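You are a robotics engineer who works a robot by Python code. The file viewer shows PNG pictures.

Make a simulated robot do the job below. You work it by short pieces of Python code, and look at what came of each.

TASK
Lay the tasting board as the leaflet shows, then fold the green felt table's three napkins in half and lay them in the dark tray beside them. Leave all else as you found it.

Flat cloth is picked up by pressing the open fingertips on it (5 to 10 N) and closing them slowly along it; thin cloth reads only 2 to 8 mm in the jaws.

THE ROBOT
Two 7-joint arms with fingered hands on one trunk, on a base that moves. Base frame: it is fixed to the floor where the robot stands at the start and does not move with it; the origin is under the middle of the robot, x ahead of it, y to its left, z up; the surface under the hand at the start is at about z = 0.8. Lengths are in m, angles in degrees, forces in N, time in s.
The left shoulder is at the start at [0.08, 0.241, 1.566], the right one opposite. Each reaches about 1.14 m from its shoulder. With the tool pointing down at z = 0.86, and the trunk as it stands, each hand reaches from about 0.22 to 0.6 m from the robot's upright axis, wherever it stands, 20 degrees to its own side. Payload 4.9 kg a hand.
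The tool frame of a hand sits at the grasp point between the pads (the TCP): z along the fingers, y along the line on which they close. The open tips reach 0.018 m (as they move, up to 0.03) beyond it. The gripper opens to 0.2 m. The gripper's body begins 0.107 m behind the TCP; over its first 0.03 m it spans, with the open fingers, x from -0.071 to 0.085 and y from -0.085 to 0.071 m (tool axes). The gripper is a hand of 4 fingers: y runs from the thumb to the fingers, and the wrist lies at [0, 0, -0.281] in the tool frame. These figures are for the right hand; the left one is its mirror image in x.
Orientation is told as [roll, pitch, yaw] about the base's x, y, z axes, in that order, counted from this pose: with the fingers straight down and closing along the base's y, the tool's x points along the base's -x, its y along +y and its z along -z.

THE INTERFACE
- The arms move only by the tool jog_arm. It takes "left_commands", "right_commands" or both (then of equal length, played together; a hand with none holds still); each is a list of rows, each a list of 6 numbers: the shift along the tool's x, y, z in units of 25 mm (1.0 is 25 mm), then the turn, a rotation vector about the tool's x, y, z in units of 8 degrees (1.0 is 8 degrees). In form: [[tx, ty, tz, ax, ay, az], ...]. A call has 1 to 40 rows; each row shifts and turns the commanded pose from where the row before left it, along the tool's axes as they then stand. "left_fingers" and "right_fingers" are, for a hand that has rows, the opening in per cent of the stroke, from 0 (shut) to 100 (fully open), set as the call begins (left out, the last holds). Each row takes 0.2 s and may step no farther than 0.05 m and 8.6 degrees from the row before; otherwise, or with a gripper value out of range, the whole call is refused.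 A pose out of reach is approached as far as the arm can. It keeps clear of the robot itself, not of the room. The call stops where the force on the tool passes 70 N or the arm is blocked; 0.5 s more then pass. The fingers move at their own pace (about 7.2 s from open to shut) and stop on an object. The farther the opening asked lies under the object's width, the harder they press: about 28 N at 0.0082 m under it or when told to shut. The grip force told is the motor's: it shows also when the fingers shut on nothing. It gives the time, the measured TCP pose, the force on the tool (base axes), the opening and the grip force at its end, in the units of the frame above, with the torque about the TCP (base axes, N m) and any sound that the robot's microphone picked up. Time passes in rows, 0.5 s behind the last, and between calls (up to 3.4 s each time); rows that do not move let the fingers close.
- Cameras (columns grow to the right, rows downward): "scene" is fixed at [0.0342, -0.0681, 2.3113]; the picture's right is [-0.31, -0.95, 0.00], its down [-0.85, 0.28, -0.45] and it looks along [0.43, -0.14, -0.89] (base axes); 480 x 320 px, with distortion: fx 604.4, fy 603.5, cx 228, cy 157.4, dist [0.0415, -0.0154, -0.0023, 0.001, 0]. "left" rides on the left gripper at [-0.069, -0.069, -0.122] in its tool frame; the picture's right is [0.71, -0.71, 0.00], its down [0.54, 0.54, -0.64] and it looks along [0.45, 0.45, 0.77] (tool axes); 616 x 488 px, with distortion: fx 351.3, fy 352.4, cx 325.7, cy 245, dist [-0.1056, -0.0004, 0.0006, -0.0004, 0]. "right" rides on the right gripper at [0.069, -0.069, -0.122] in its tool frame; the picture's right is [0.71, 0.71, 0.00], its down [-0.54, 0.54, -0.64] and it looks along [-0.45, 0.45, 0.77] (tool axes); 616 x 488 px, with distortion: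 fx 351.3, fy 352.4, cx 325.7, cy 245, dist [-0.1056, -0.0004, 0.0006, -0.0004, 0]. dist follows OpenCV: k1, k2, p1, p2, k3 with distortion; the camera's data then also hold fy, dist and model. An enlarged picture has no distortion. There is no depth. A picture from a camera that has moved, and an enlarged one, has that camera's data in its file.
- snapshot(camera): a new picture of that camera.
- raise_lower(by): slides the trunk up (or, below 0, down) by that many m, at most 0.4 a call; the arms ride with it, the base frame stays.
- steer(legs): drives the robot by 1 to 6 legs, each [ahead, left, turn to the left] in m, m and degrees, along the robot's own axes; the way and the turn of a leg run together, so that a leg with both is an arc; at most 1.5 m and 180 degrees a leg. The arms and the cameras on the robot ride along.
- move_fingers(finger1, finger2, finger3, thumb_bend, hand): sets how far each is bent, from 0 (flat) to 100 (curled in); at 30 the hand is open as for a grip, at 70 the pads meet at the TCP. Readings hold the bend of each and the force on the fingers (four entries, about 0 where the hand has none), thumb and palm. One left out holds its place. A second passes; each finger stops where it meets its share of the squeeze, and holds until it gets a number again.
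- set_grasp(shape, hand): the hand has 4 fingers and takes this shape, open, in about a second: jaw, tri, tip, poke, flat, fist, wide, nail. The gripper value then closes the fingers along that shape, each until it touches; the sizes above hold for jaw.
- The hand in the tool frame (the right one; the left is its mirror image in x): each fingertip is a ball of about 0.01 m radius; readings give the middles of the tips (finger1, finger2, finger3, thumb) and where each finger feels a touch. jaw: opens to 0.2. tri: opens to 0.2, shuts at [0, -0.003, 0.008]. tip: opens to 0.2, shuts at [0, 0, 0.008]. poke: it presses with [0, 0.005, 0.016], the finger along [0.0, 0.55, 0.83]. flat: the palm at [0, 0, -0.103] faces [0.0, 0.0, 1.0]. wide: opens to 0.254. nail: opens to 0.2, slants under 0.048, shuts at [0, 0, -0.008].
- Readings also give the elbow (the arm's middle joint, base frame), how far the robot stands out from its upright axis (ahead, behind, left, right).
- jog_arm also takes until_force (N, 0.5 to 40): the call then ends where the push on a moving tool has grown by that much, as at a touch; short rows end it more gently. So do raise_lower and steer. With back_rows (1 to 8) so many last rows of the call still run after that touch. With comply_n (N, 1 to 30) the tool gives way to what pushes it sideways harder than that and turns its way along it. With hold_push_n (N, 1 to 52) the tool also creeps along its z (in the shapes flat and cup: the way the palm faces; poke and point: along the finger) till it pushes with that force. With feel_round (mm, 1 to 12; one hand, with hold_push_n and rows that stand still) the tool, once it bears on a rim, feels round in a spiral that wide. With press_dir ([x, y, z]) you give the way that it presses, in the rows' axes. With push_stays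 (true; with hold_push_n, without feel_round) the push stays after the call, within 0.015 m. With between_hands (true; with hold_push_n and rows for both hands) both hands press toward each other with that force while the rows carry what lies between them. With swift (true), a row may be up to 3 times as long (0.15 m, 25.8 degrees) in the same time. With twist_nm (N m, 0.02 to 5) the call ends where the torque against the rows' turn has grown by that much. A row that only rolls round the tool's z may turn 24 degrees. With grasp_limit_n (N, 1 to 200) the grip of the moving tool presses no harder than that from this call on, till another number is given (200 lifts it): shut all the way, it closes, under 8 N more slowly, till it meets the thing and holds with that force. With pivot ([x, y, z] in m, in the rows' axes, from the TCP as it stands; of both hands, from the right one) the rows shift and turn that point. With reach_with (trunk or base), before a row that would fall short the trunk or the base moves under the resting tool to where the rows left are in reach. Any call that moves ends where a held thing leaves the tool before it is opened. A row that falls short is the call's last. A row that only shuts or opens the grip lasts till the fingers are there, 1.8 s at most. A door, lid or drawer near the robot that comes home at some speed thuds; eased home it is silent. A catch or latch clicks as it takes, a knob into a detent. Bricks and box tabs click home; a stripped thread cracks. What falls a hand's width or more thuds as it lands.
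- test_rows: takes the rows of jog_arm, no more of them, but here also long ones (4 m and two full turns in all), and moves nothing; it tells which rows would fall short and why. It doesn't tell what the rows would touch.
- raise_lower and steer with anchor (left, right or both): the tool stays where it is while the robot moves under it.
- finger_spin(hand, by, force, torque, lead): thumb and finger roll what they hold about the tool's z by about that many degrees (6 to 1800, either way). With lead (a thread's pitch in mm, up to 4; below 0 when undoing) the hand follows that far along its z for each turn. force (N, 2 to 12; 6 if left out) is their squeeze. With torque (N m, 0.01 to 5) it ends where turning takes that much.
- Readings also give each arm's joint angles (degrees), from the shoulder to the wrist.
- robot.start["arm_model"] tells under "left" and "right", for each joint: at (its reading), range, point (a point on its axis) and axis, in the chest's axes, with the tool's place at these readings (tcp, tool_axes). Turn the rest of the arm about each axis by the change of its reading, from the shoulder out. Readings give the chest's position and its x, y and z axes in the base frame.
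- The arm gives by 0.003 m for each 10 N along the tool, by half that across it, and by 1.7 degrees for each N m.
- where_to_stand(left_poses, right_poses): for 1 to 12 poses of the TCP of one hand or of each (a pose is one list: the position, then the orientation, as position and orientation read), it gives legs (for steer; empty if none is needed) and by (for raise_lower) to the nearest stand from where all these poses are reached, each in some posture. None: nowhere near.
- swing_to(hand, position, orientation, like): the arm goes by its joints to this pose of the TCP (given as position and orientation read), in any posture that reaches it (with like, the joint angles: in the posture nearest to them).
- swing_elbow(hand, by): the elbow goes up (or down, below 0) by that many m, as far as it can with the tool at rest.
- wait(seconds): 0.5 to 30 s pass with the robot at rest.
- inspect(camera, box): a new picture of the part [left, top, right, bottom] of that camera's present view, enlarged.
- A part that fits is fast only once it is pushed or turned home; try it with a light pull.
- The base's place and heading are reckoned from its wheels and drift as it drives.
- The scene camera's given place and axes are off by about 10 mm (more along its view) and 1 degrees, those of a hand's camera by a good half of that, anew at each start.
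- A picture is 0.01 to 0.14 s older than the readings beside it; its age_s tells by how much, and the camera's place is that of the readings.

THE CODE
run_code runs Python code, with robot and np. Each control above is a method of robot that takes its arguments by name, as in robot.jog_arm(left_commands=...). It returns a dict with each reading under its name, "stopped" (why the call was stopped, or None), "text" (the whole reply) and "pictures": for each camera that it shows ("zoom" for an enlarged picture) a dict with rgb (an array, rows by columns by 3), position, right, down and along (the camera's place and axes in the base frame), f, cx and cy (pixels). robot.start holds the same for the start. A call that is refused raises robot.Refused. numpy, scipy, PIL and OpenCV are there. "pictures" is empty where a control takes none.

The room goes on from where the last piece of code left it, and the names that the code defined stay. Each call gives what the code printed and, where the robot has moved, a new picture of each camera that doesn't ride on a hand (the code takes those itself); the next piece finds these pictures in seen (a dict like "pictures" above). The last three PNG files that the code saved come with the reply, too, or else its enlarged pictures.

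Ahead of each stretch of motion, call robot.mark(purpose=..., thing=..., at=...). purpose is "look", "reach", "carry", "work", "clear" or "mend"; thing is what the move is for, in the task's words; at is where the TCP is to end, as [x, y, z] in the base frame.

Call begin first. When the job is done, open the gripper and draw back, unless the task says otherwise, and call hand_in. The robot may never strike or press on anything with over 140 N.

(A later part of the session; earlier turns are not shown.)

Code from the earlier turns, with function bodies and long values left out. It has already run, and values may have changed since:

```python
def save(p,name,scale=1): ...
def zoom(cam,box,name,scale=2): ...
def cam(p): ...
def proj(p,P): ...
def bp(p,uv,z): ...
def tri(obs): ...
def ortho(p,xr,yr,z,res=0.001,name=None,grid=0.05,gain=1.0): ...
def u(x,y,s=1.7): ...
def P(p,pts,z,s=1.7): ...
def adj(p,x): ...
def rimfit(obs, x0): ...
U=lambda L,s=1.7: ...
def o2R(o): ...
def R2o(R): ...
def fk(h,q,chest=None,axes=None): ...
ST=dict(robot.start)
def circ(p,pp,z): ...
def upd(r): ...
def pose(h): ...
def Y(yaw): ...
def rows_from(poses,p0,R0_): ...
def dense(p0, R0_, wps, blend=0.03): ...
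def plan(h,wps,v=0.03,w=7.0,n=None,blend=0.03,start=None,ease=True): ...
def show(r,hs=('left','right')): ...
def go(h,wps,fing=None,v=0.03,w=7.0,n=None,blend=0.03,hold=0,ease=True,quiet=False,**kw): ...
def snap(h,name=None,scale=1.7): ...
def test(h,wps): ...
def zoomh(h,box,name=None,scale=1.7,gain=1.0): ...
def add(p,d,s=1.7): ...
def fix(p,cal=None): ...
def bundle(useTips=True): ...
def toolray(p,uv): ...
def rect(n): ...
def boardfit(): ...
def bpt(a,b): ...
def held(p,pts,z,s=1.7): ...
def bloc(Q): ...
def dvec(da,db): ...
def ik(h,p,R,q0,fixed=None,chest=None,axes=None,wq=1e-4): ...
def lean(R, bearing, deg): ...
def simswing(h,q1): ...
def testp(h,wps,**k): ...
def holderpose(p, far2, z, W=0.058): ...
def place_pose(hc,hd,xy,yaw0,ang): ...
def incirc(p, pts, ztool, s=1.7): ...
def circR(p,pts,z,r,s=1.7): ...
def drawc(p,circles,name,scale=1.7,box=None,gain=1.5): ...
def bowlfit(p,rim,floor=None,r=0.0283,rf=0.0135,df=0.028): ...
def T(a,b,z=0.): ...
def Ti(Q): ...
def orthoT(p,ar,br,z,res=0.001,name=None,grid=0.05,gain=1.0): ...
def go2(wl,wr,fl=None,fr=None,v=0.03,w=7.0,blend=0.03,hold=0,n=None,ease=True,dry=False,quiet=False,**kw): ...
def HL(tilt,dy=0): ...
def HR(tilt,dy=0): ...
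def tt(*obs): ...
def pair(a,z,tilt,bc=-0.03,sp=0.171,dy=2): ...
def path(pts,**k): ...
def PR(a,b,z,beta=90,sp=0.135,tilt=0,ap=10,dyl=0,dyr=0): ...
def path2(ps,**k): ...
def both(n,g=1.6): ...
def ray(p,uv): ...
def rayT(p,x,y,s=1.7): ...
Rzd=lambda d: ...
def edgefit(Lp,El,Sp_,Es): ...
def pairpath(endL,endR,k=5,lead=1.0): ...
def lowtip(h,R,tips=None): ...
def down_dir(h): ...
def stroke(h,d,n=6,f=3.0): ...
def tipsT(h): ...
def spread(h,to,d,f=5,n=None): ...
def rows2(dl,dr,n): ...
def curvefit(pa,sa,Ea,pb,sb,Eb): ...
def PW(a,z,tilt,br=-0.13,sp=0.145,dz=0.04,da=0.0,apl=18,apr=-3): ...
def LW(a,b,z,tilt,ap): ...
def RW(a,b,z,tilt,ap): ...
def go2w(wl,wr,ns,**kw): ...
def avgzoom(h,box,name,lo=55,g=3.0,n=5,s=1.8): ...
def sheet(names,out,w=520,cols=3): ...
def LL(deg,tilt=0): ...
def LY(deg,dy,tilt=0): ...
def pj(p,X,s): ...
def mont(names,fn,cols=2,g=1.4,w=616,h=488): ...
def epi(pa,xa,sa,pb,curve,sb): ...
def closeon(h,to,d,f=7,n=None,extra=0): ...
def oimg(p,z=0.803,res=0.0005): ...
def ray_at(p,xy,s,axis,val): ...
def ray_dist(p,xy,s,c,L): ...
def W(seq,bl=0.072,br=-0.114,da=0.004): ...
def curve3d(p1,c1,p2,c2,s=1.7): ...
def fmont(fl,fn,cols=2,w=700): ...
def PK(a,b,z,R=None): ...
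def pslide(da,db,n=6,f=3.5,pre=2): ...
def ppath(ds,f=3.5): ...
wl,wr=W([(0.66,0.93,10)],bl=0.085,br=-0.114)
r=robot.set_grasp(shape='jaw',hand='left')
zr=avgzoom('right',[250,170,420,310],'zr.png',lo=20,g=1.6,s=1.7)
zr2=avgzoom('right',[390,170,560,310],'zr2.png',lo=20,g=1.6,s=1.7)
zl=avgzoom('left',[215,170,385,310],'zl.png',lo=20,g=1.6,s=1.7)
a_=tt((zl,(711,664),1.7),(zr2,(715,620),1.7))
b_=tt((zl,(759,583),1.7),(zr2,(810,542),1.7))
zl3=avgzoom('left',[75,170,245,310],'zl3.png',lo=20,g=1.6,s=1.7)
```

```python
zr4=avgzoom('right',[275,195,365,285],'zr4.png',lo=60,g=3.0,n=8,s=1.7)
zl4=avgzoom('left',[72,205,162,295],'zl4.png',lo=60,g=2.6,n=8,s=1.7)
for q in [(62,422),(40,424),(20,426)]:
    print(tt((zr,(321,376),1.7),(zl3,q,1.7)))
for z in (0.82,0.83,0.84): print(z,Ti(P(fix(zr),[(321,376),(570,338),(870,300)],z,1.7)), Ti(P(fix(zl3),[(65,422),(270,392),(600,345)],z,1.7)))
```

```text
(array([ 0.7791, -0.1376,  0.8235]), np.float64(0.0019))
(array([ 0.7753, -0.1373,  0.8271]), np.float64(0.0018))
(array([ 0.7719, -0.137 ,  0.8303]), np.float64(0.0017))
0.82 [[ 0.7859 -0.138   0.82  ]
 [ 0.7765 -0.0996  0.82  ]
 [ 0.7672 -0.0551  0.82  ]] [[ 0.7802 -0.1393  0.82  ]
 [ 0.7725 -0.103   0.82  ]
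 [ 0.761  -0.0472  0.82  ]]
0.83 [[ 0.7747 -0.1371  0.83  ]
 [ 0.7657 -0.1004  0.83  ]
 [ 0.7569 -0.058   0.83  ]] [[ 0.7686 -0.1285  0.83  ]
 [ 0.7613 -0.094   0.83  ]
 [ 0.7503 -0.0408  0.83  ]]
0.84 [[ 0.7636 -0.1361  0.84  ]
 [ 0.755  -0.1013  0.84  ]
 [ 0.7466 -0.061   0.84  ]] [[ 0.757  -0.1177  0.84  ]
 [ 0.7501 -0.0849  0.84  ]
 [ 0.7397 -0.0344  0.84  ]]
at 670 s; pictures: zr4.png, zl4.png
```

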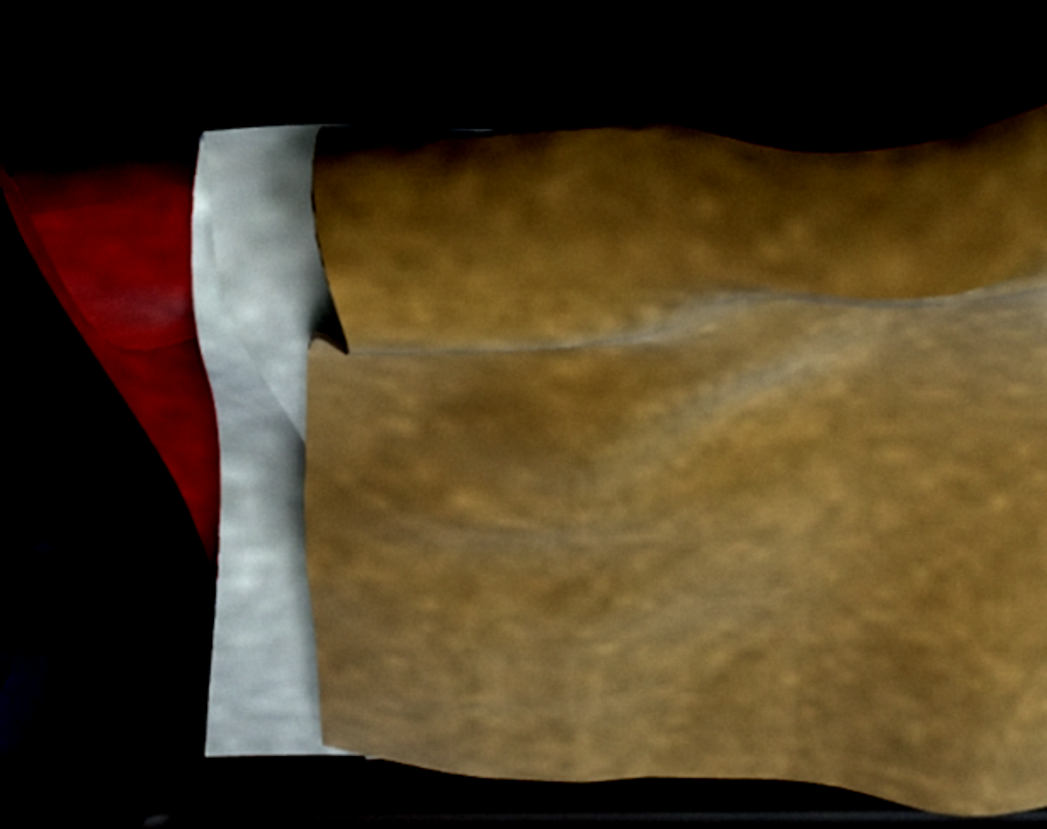

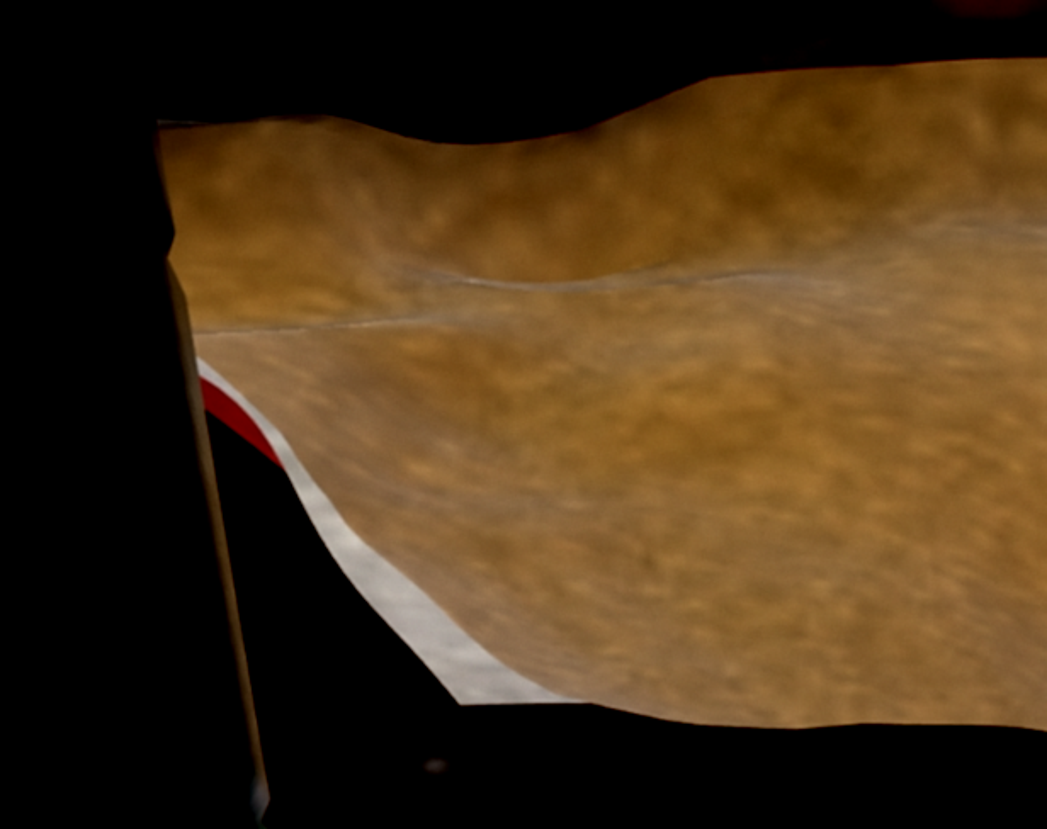

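```python
wl,wr=W([(0.52,0.96,20)],bl=0.14,br=-0.10)
robot.mark(purpose='clear',thing='tan napkin',at=list(map(float,wr[-1][0])))
print(go2(wl,wr,dry=True))
r=go2(wl,wr,fl=100,fr=100,quiet=True,v=0.02)
print(r['stopped'], r['left_width'], r['right_width'])
pz=avgzoom('scene',[15,115,150,235],'z.png',s=2.2,lo=25,g=2.0)
pl=snap('left','l.png'); pr=snap('right','r.png')
```

```text
(8, ['every row is in reach'])
None 0.1992 0.1999
at 673 s; pictures: scene, z.png, l.png, r.png
```

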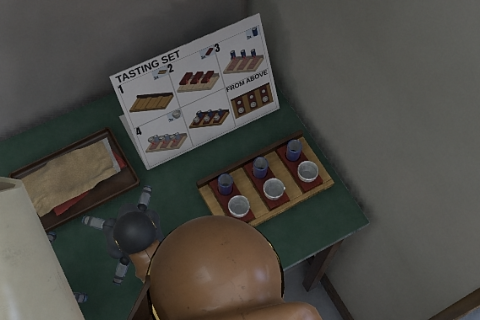

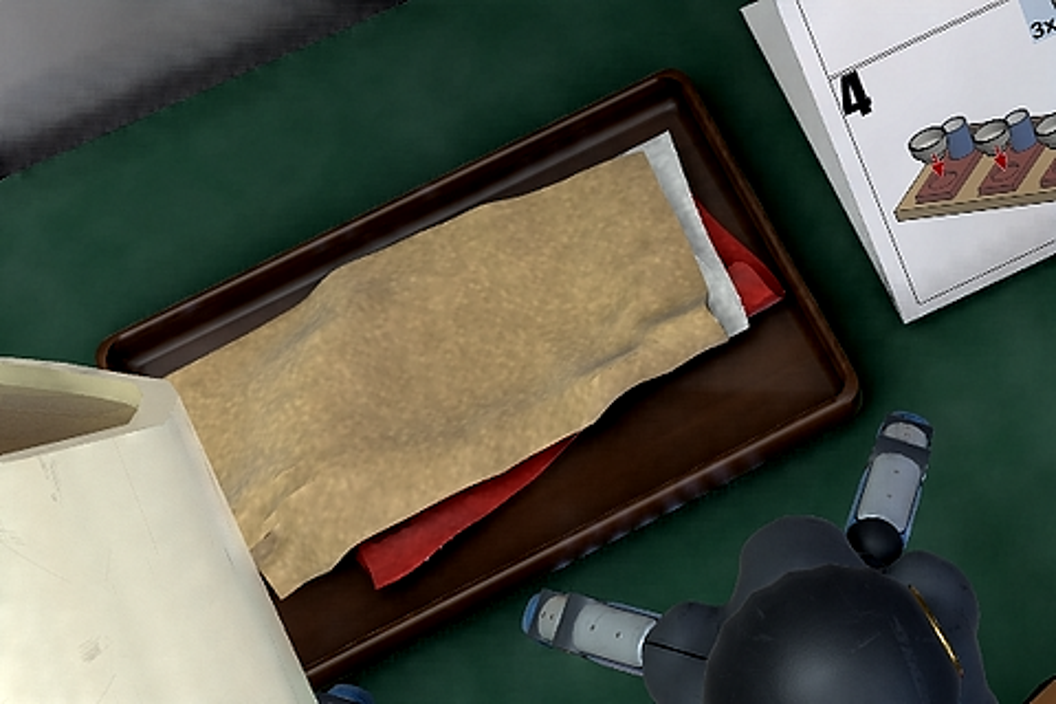

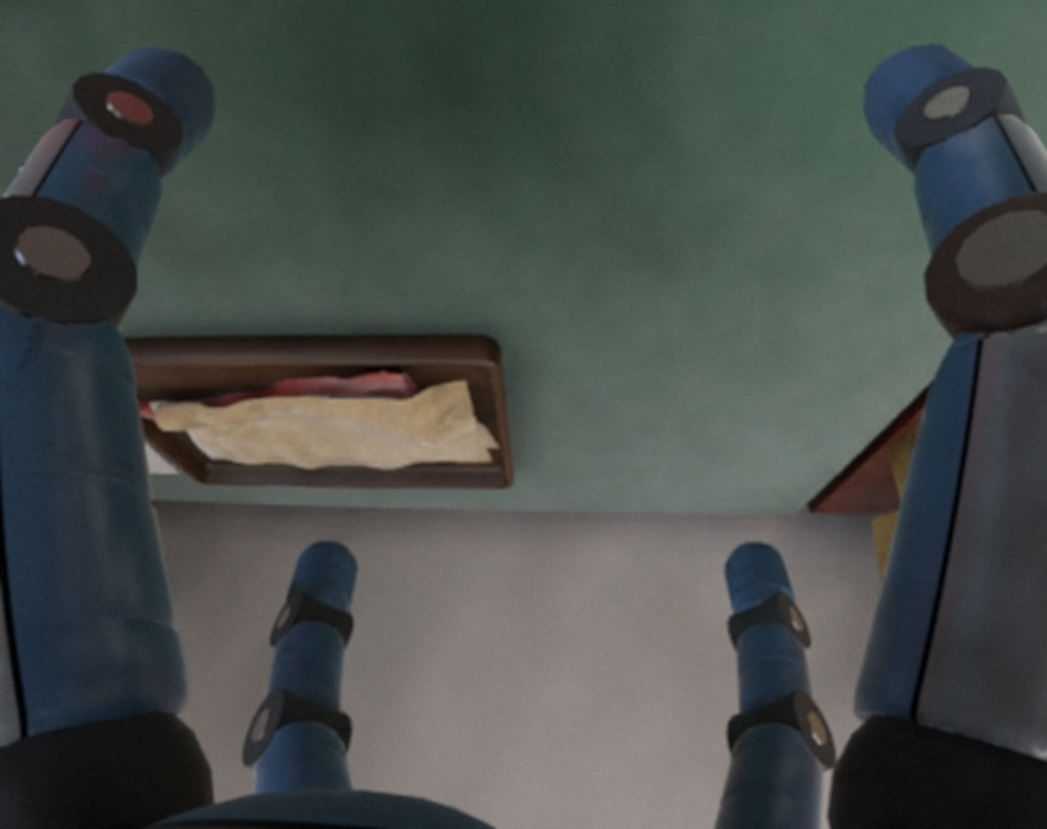

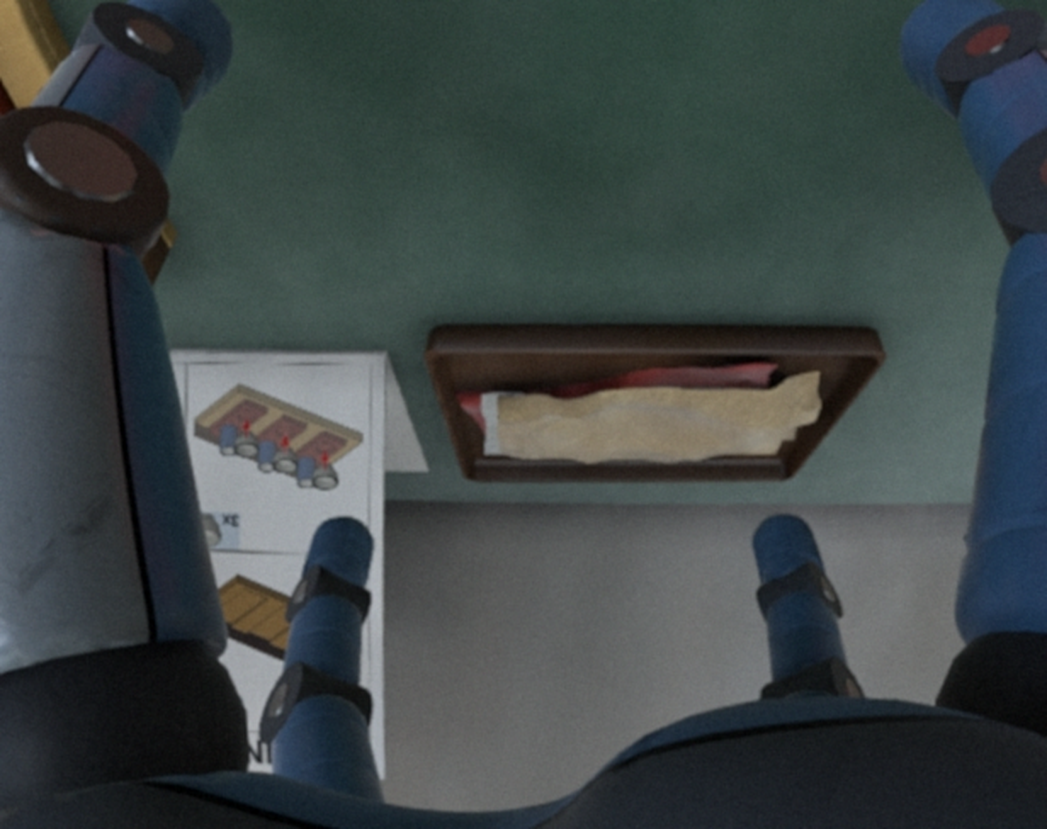

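```python
zr5=avgzoom('right',[262,205,352,295],'zr5.png',lo=30,g=2.0,n=8,s=1.7)
zl5=avgzoom('left',[75,205,165,295],'zl5.png',lo=30,g=1.8,n=8,s=1.7)
zs5=avgzoom('scene',[70,125,140,195],'zs5.png',lo=30,g=2.0,n=8,s=2.2)
```

```text
at 673 s; pictures: zr5.png, zl5.png, zs5.png
```

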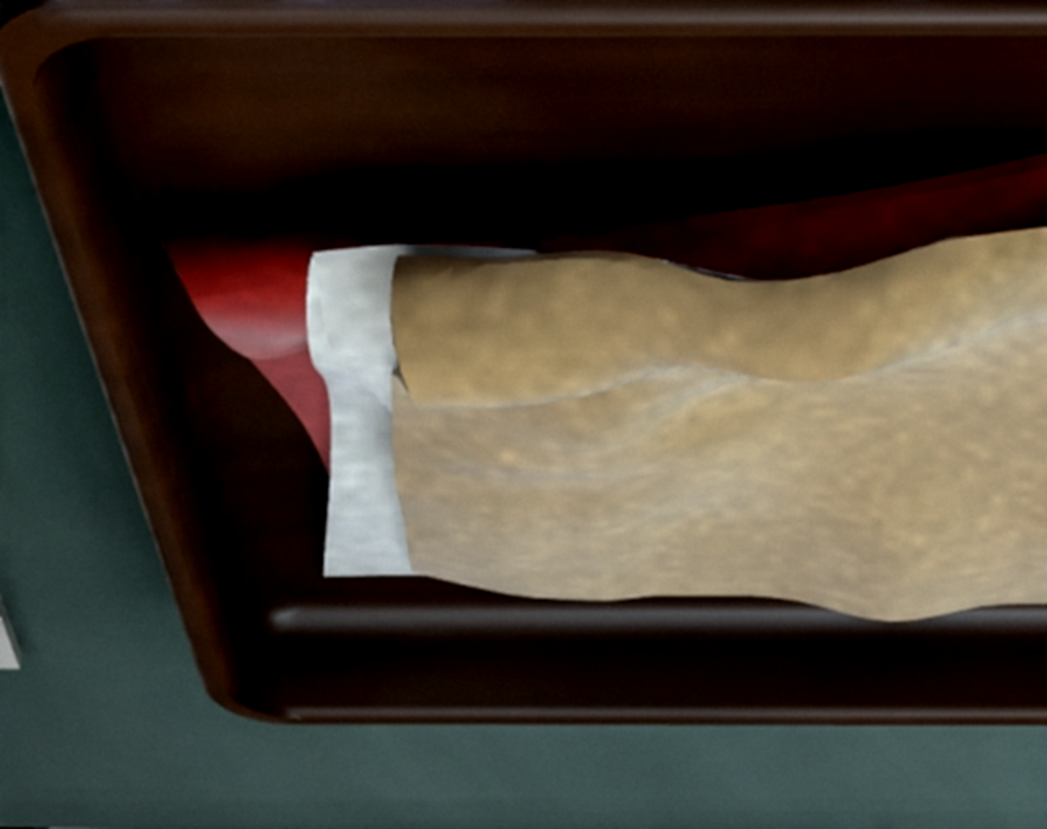

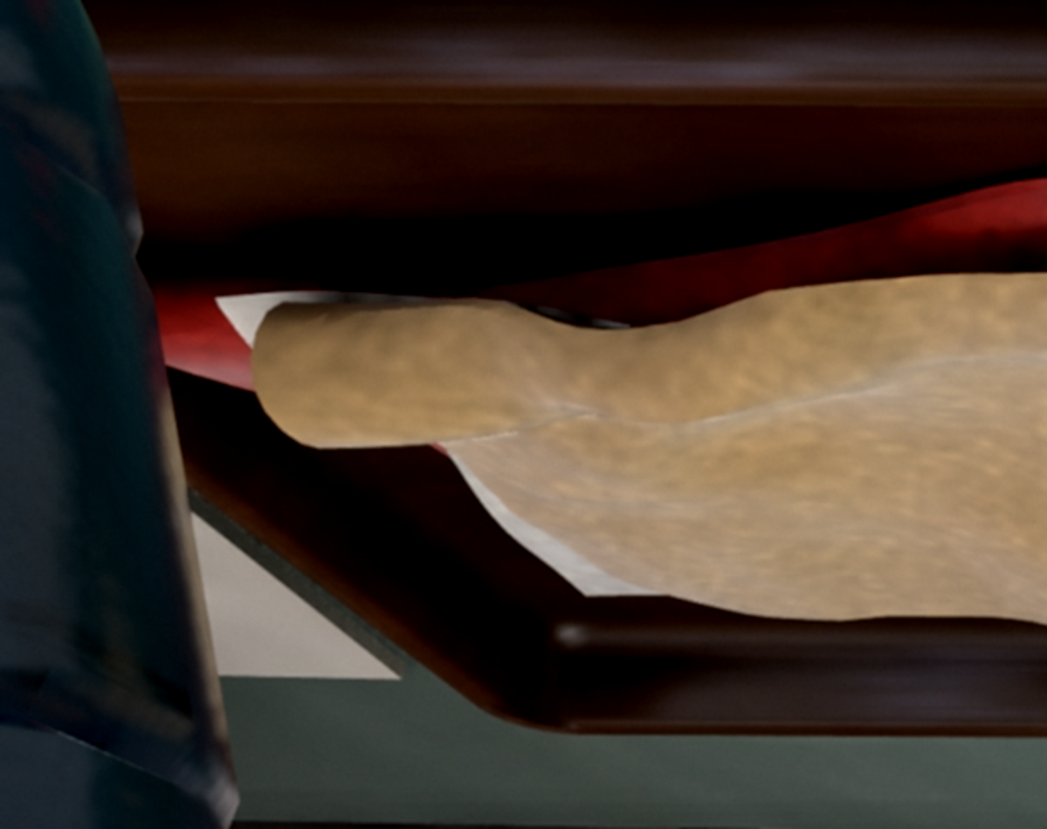

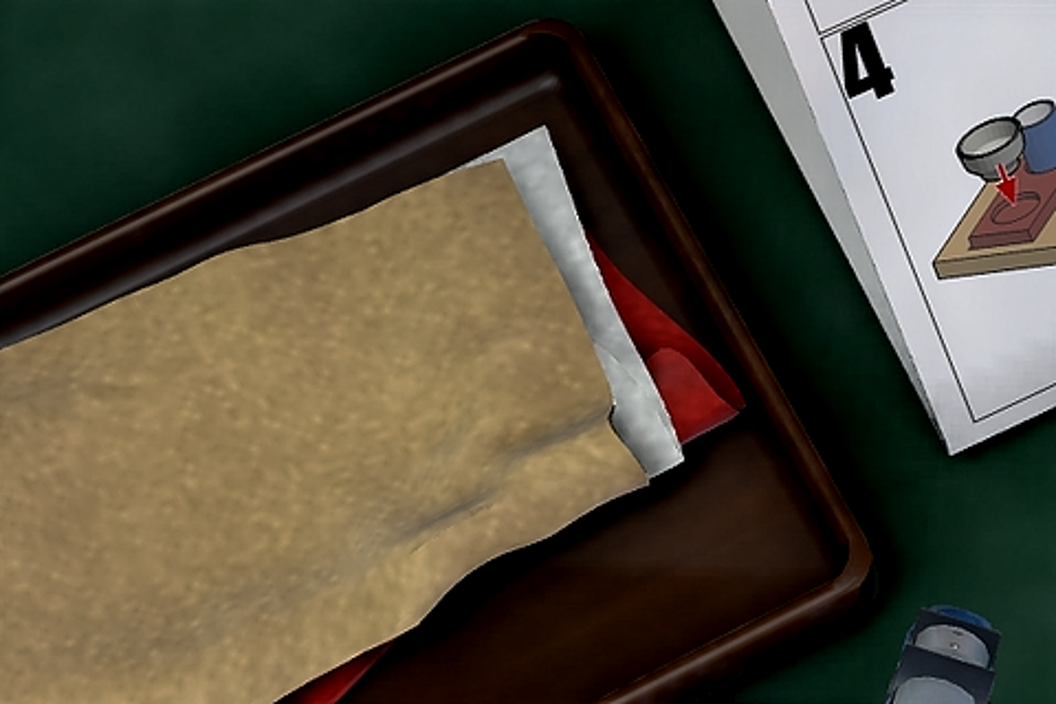

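```python
print('top',tt((zr5,(414,405),1.7),(zl5,(312,447),1.7)), tt((zr5,(414,405),1.7),(zl5,(312,447),1.7),(zr4,(347,353),1.7)))
print('top (right views only)',tt((zr5,(414,405),1.7),(zr4,(347,353),1.7)))
print('bottom',tt((zr5,(398,257),1.7),(zl5,(280,303),1.7)))
print('mid',tt((zr5,(392,320),1.7),(zl5,(251,362),1.7)))
print('white fold end',tt((zr5,(314,253),1.7),(zl5,(216,298),1.7)))
print('white corner',tt((zr5,(324,576),1.7),(zl5,(585,596),1.7)))
```

```text
top (array([ 0.7619, -0.1365,  0.8372]), np.float64(0.0013)) (array([ 0.7641, -0.1368,  0.837 ]), np.float64(0.0024))
top (right views only) (array([ 0.7703, -0.1369,  0.834 ]), np.float64(0.0003))
bottom (array([ 0.7487, -0.1385,  0.8225]), np.float64(0.0017))
mid (array([ 0.7481, -0.1387,  0.8322]), np.float64(0.0018))
white fold end (array([ 0.7517, -0.1496,  0.8201]), np.float64(0.0018))
white corner (array([ 0.8693, -0.159 ,  0.8081]), np.float64(0.0016))
at 673 s; pictures: none, as the robot has not moved
```

```python
zb=avgzoom('scene',[180,115,350,245],'zb.png',lo=15,g=1.7,n=5,s=2.2)
zk=avgzoom('scene',[100,5,300,175],'zk.png',lo=15,g=1.4,n=5,s=2.2)
print(Ti(pose('left')[0]),Ti(pose('right')[0]),ST['left_width'],ST['right_width'])
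```

```text
[[0.5202 0.1395 0.9607]] [[ 0.524  -0.1004  0.9604]] 0.1992 0.1999
at 673 s; pictures: zb.png, zk.png
```

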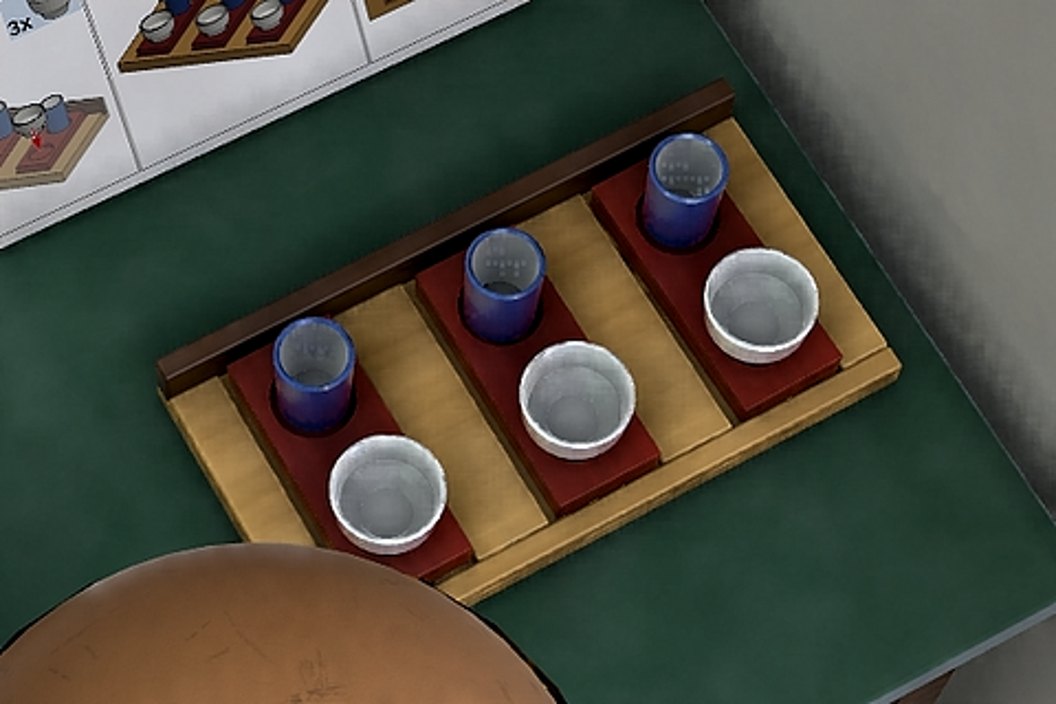

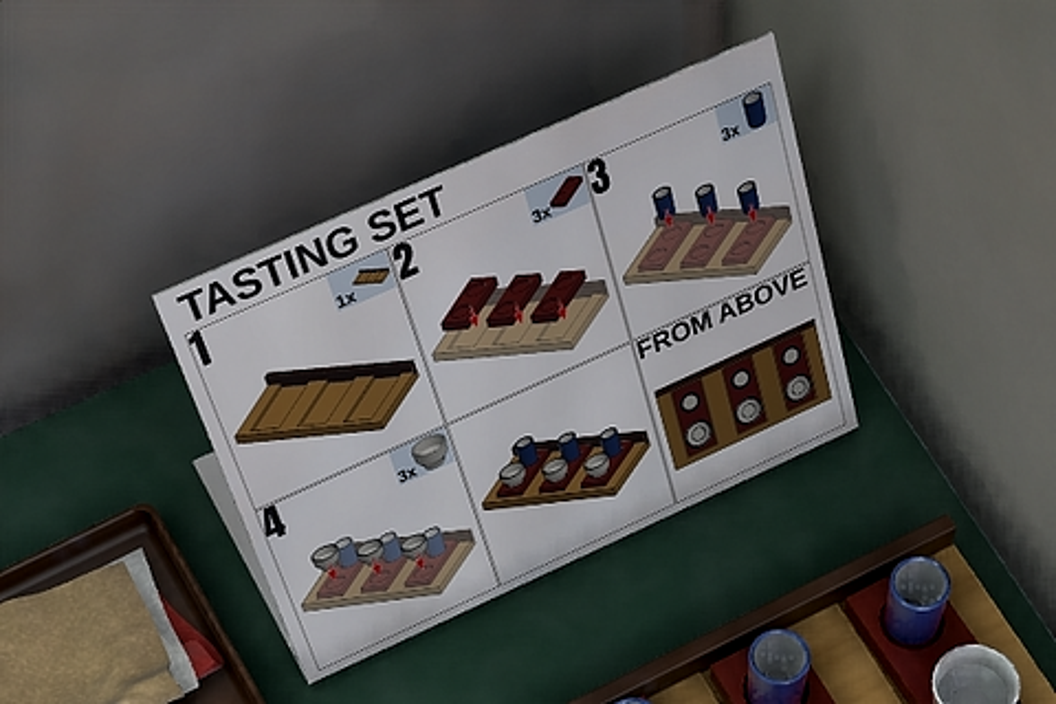

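Request:
hand_in()

```text
Handed in.
```

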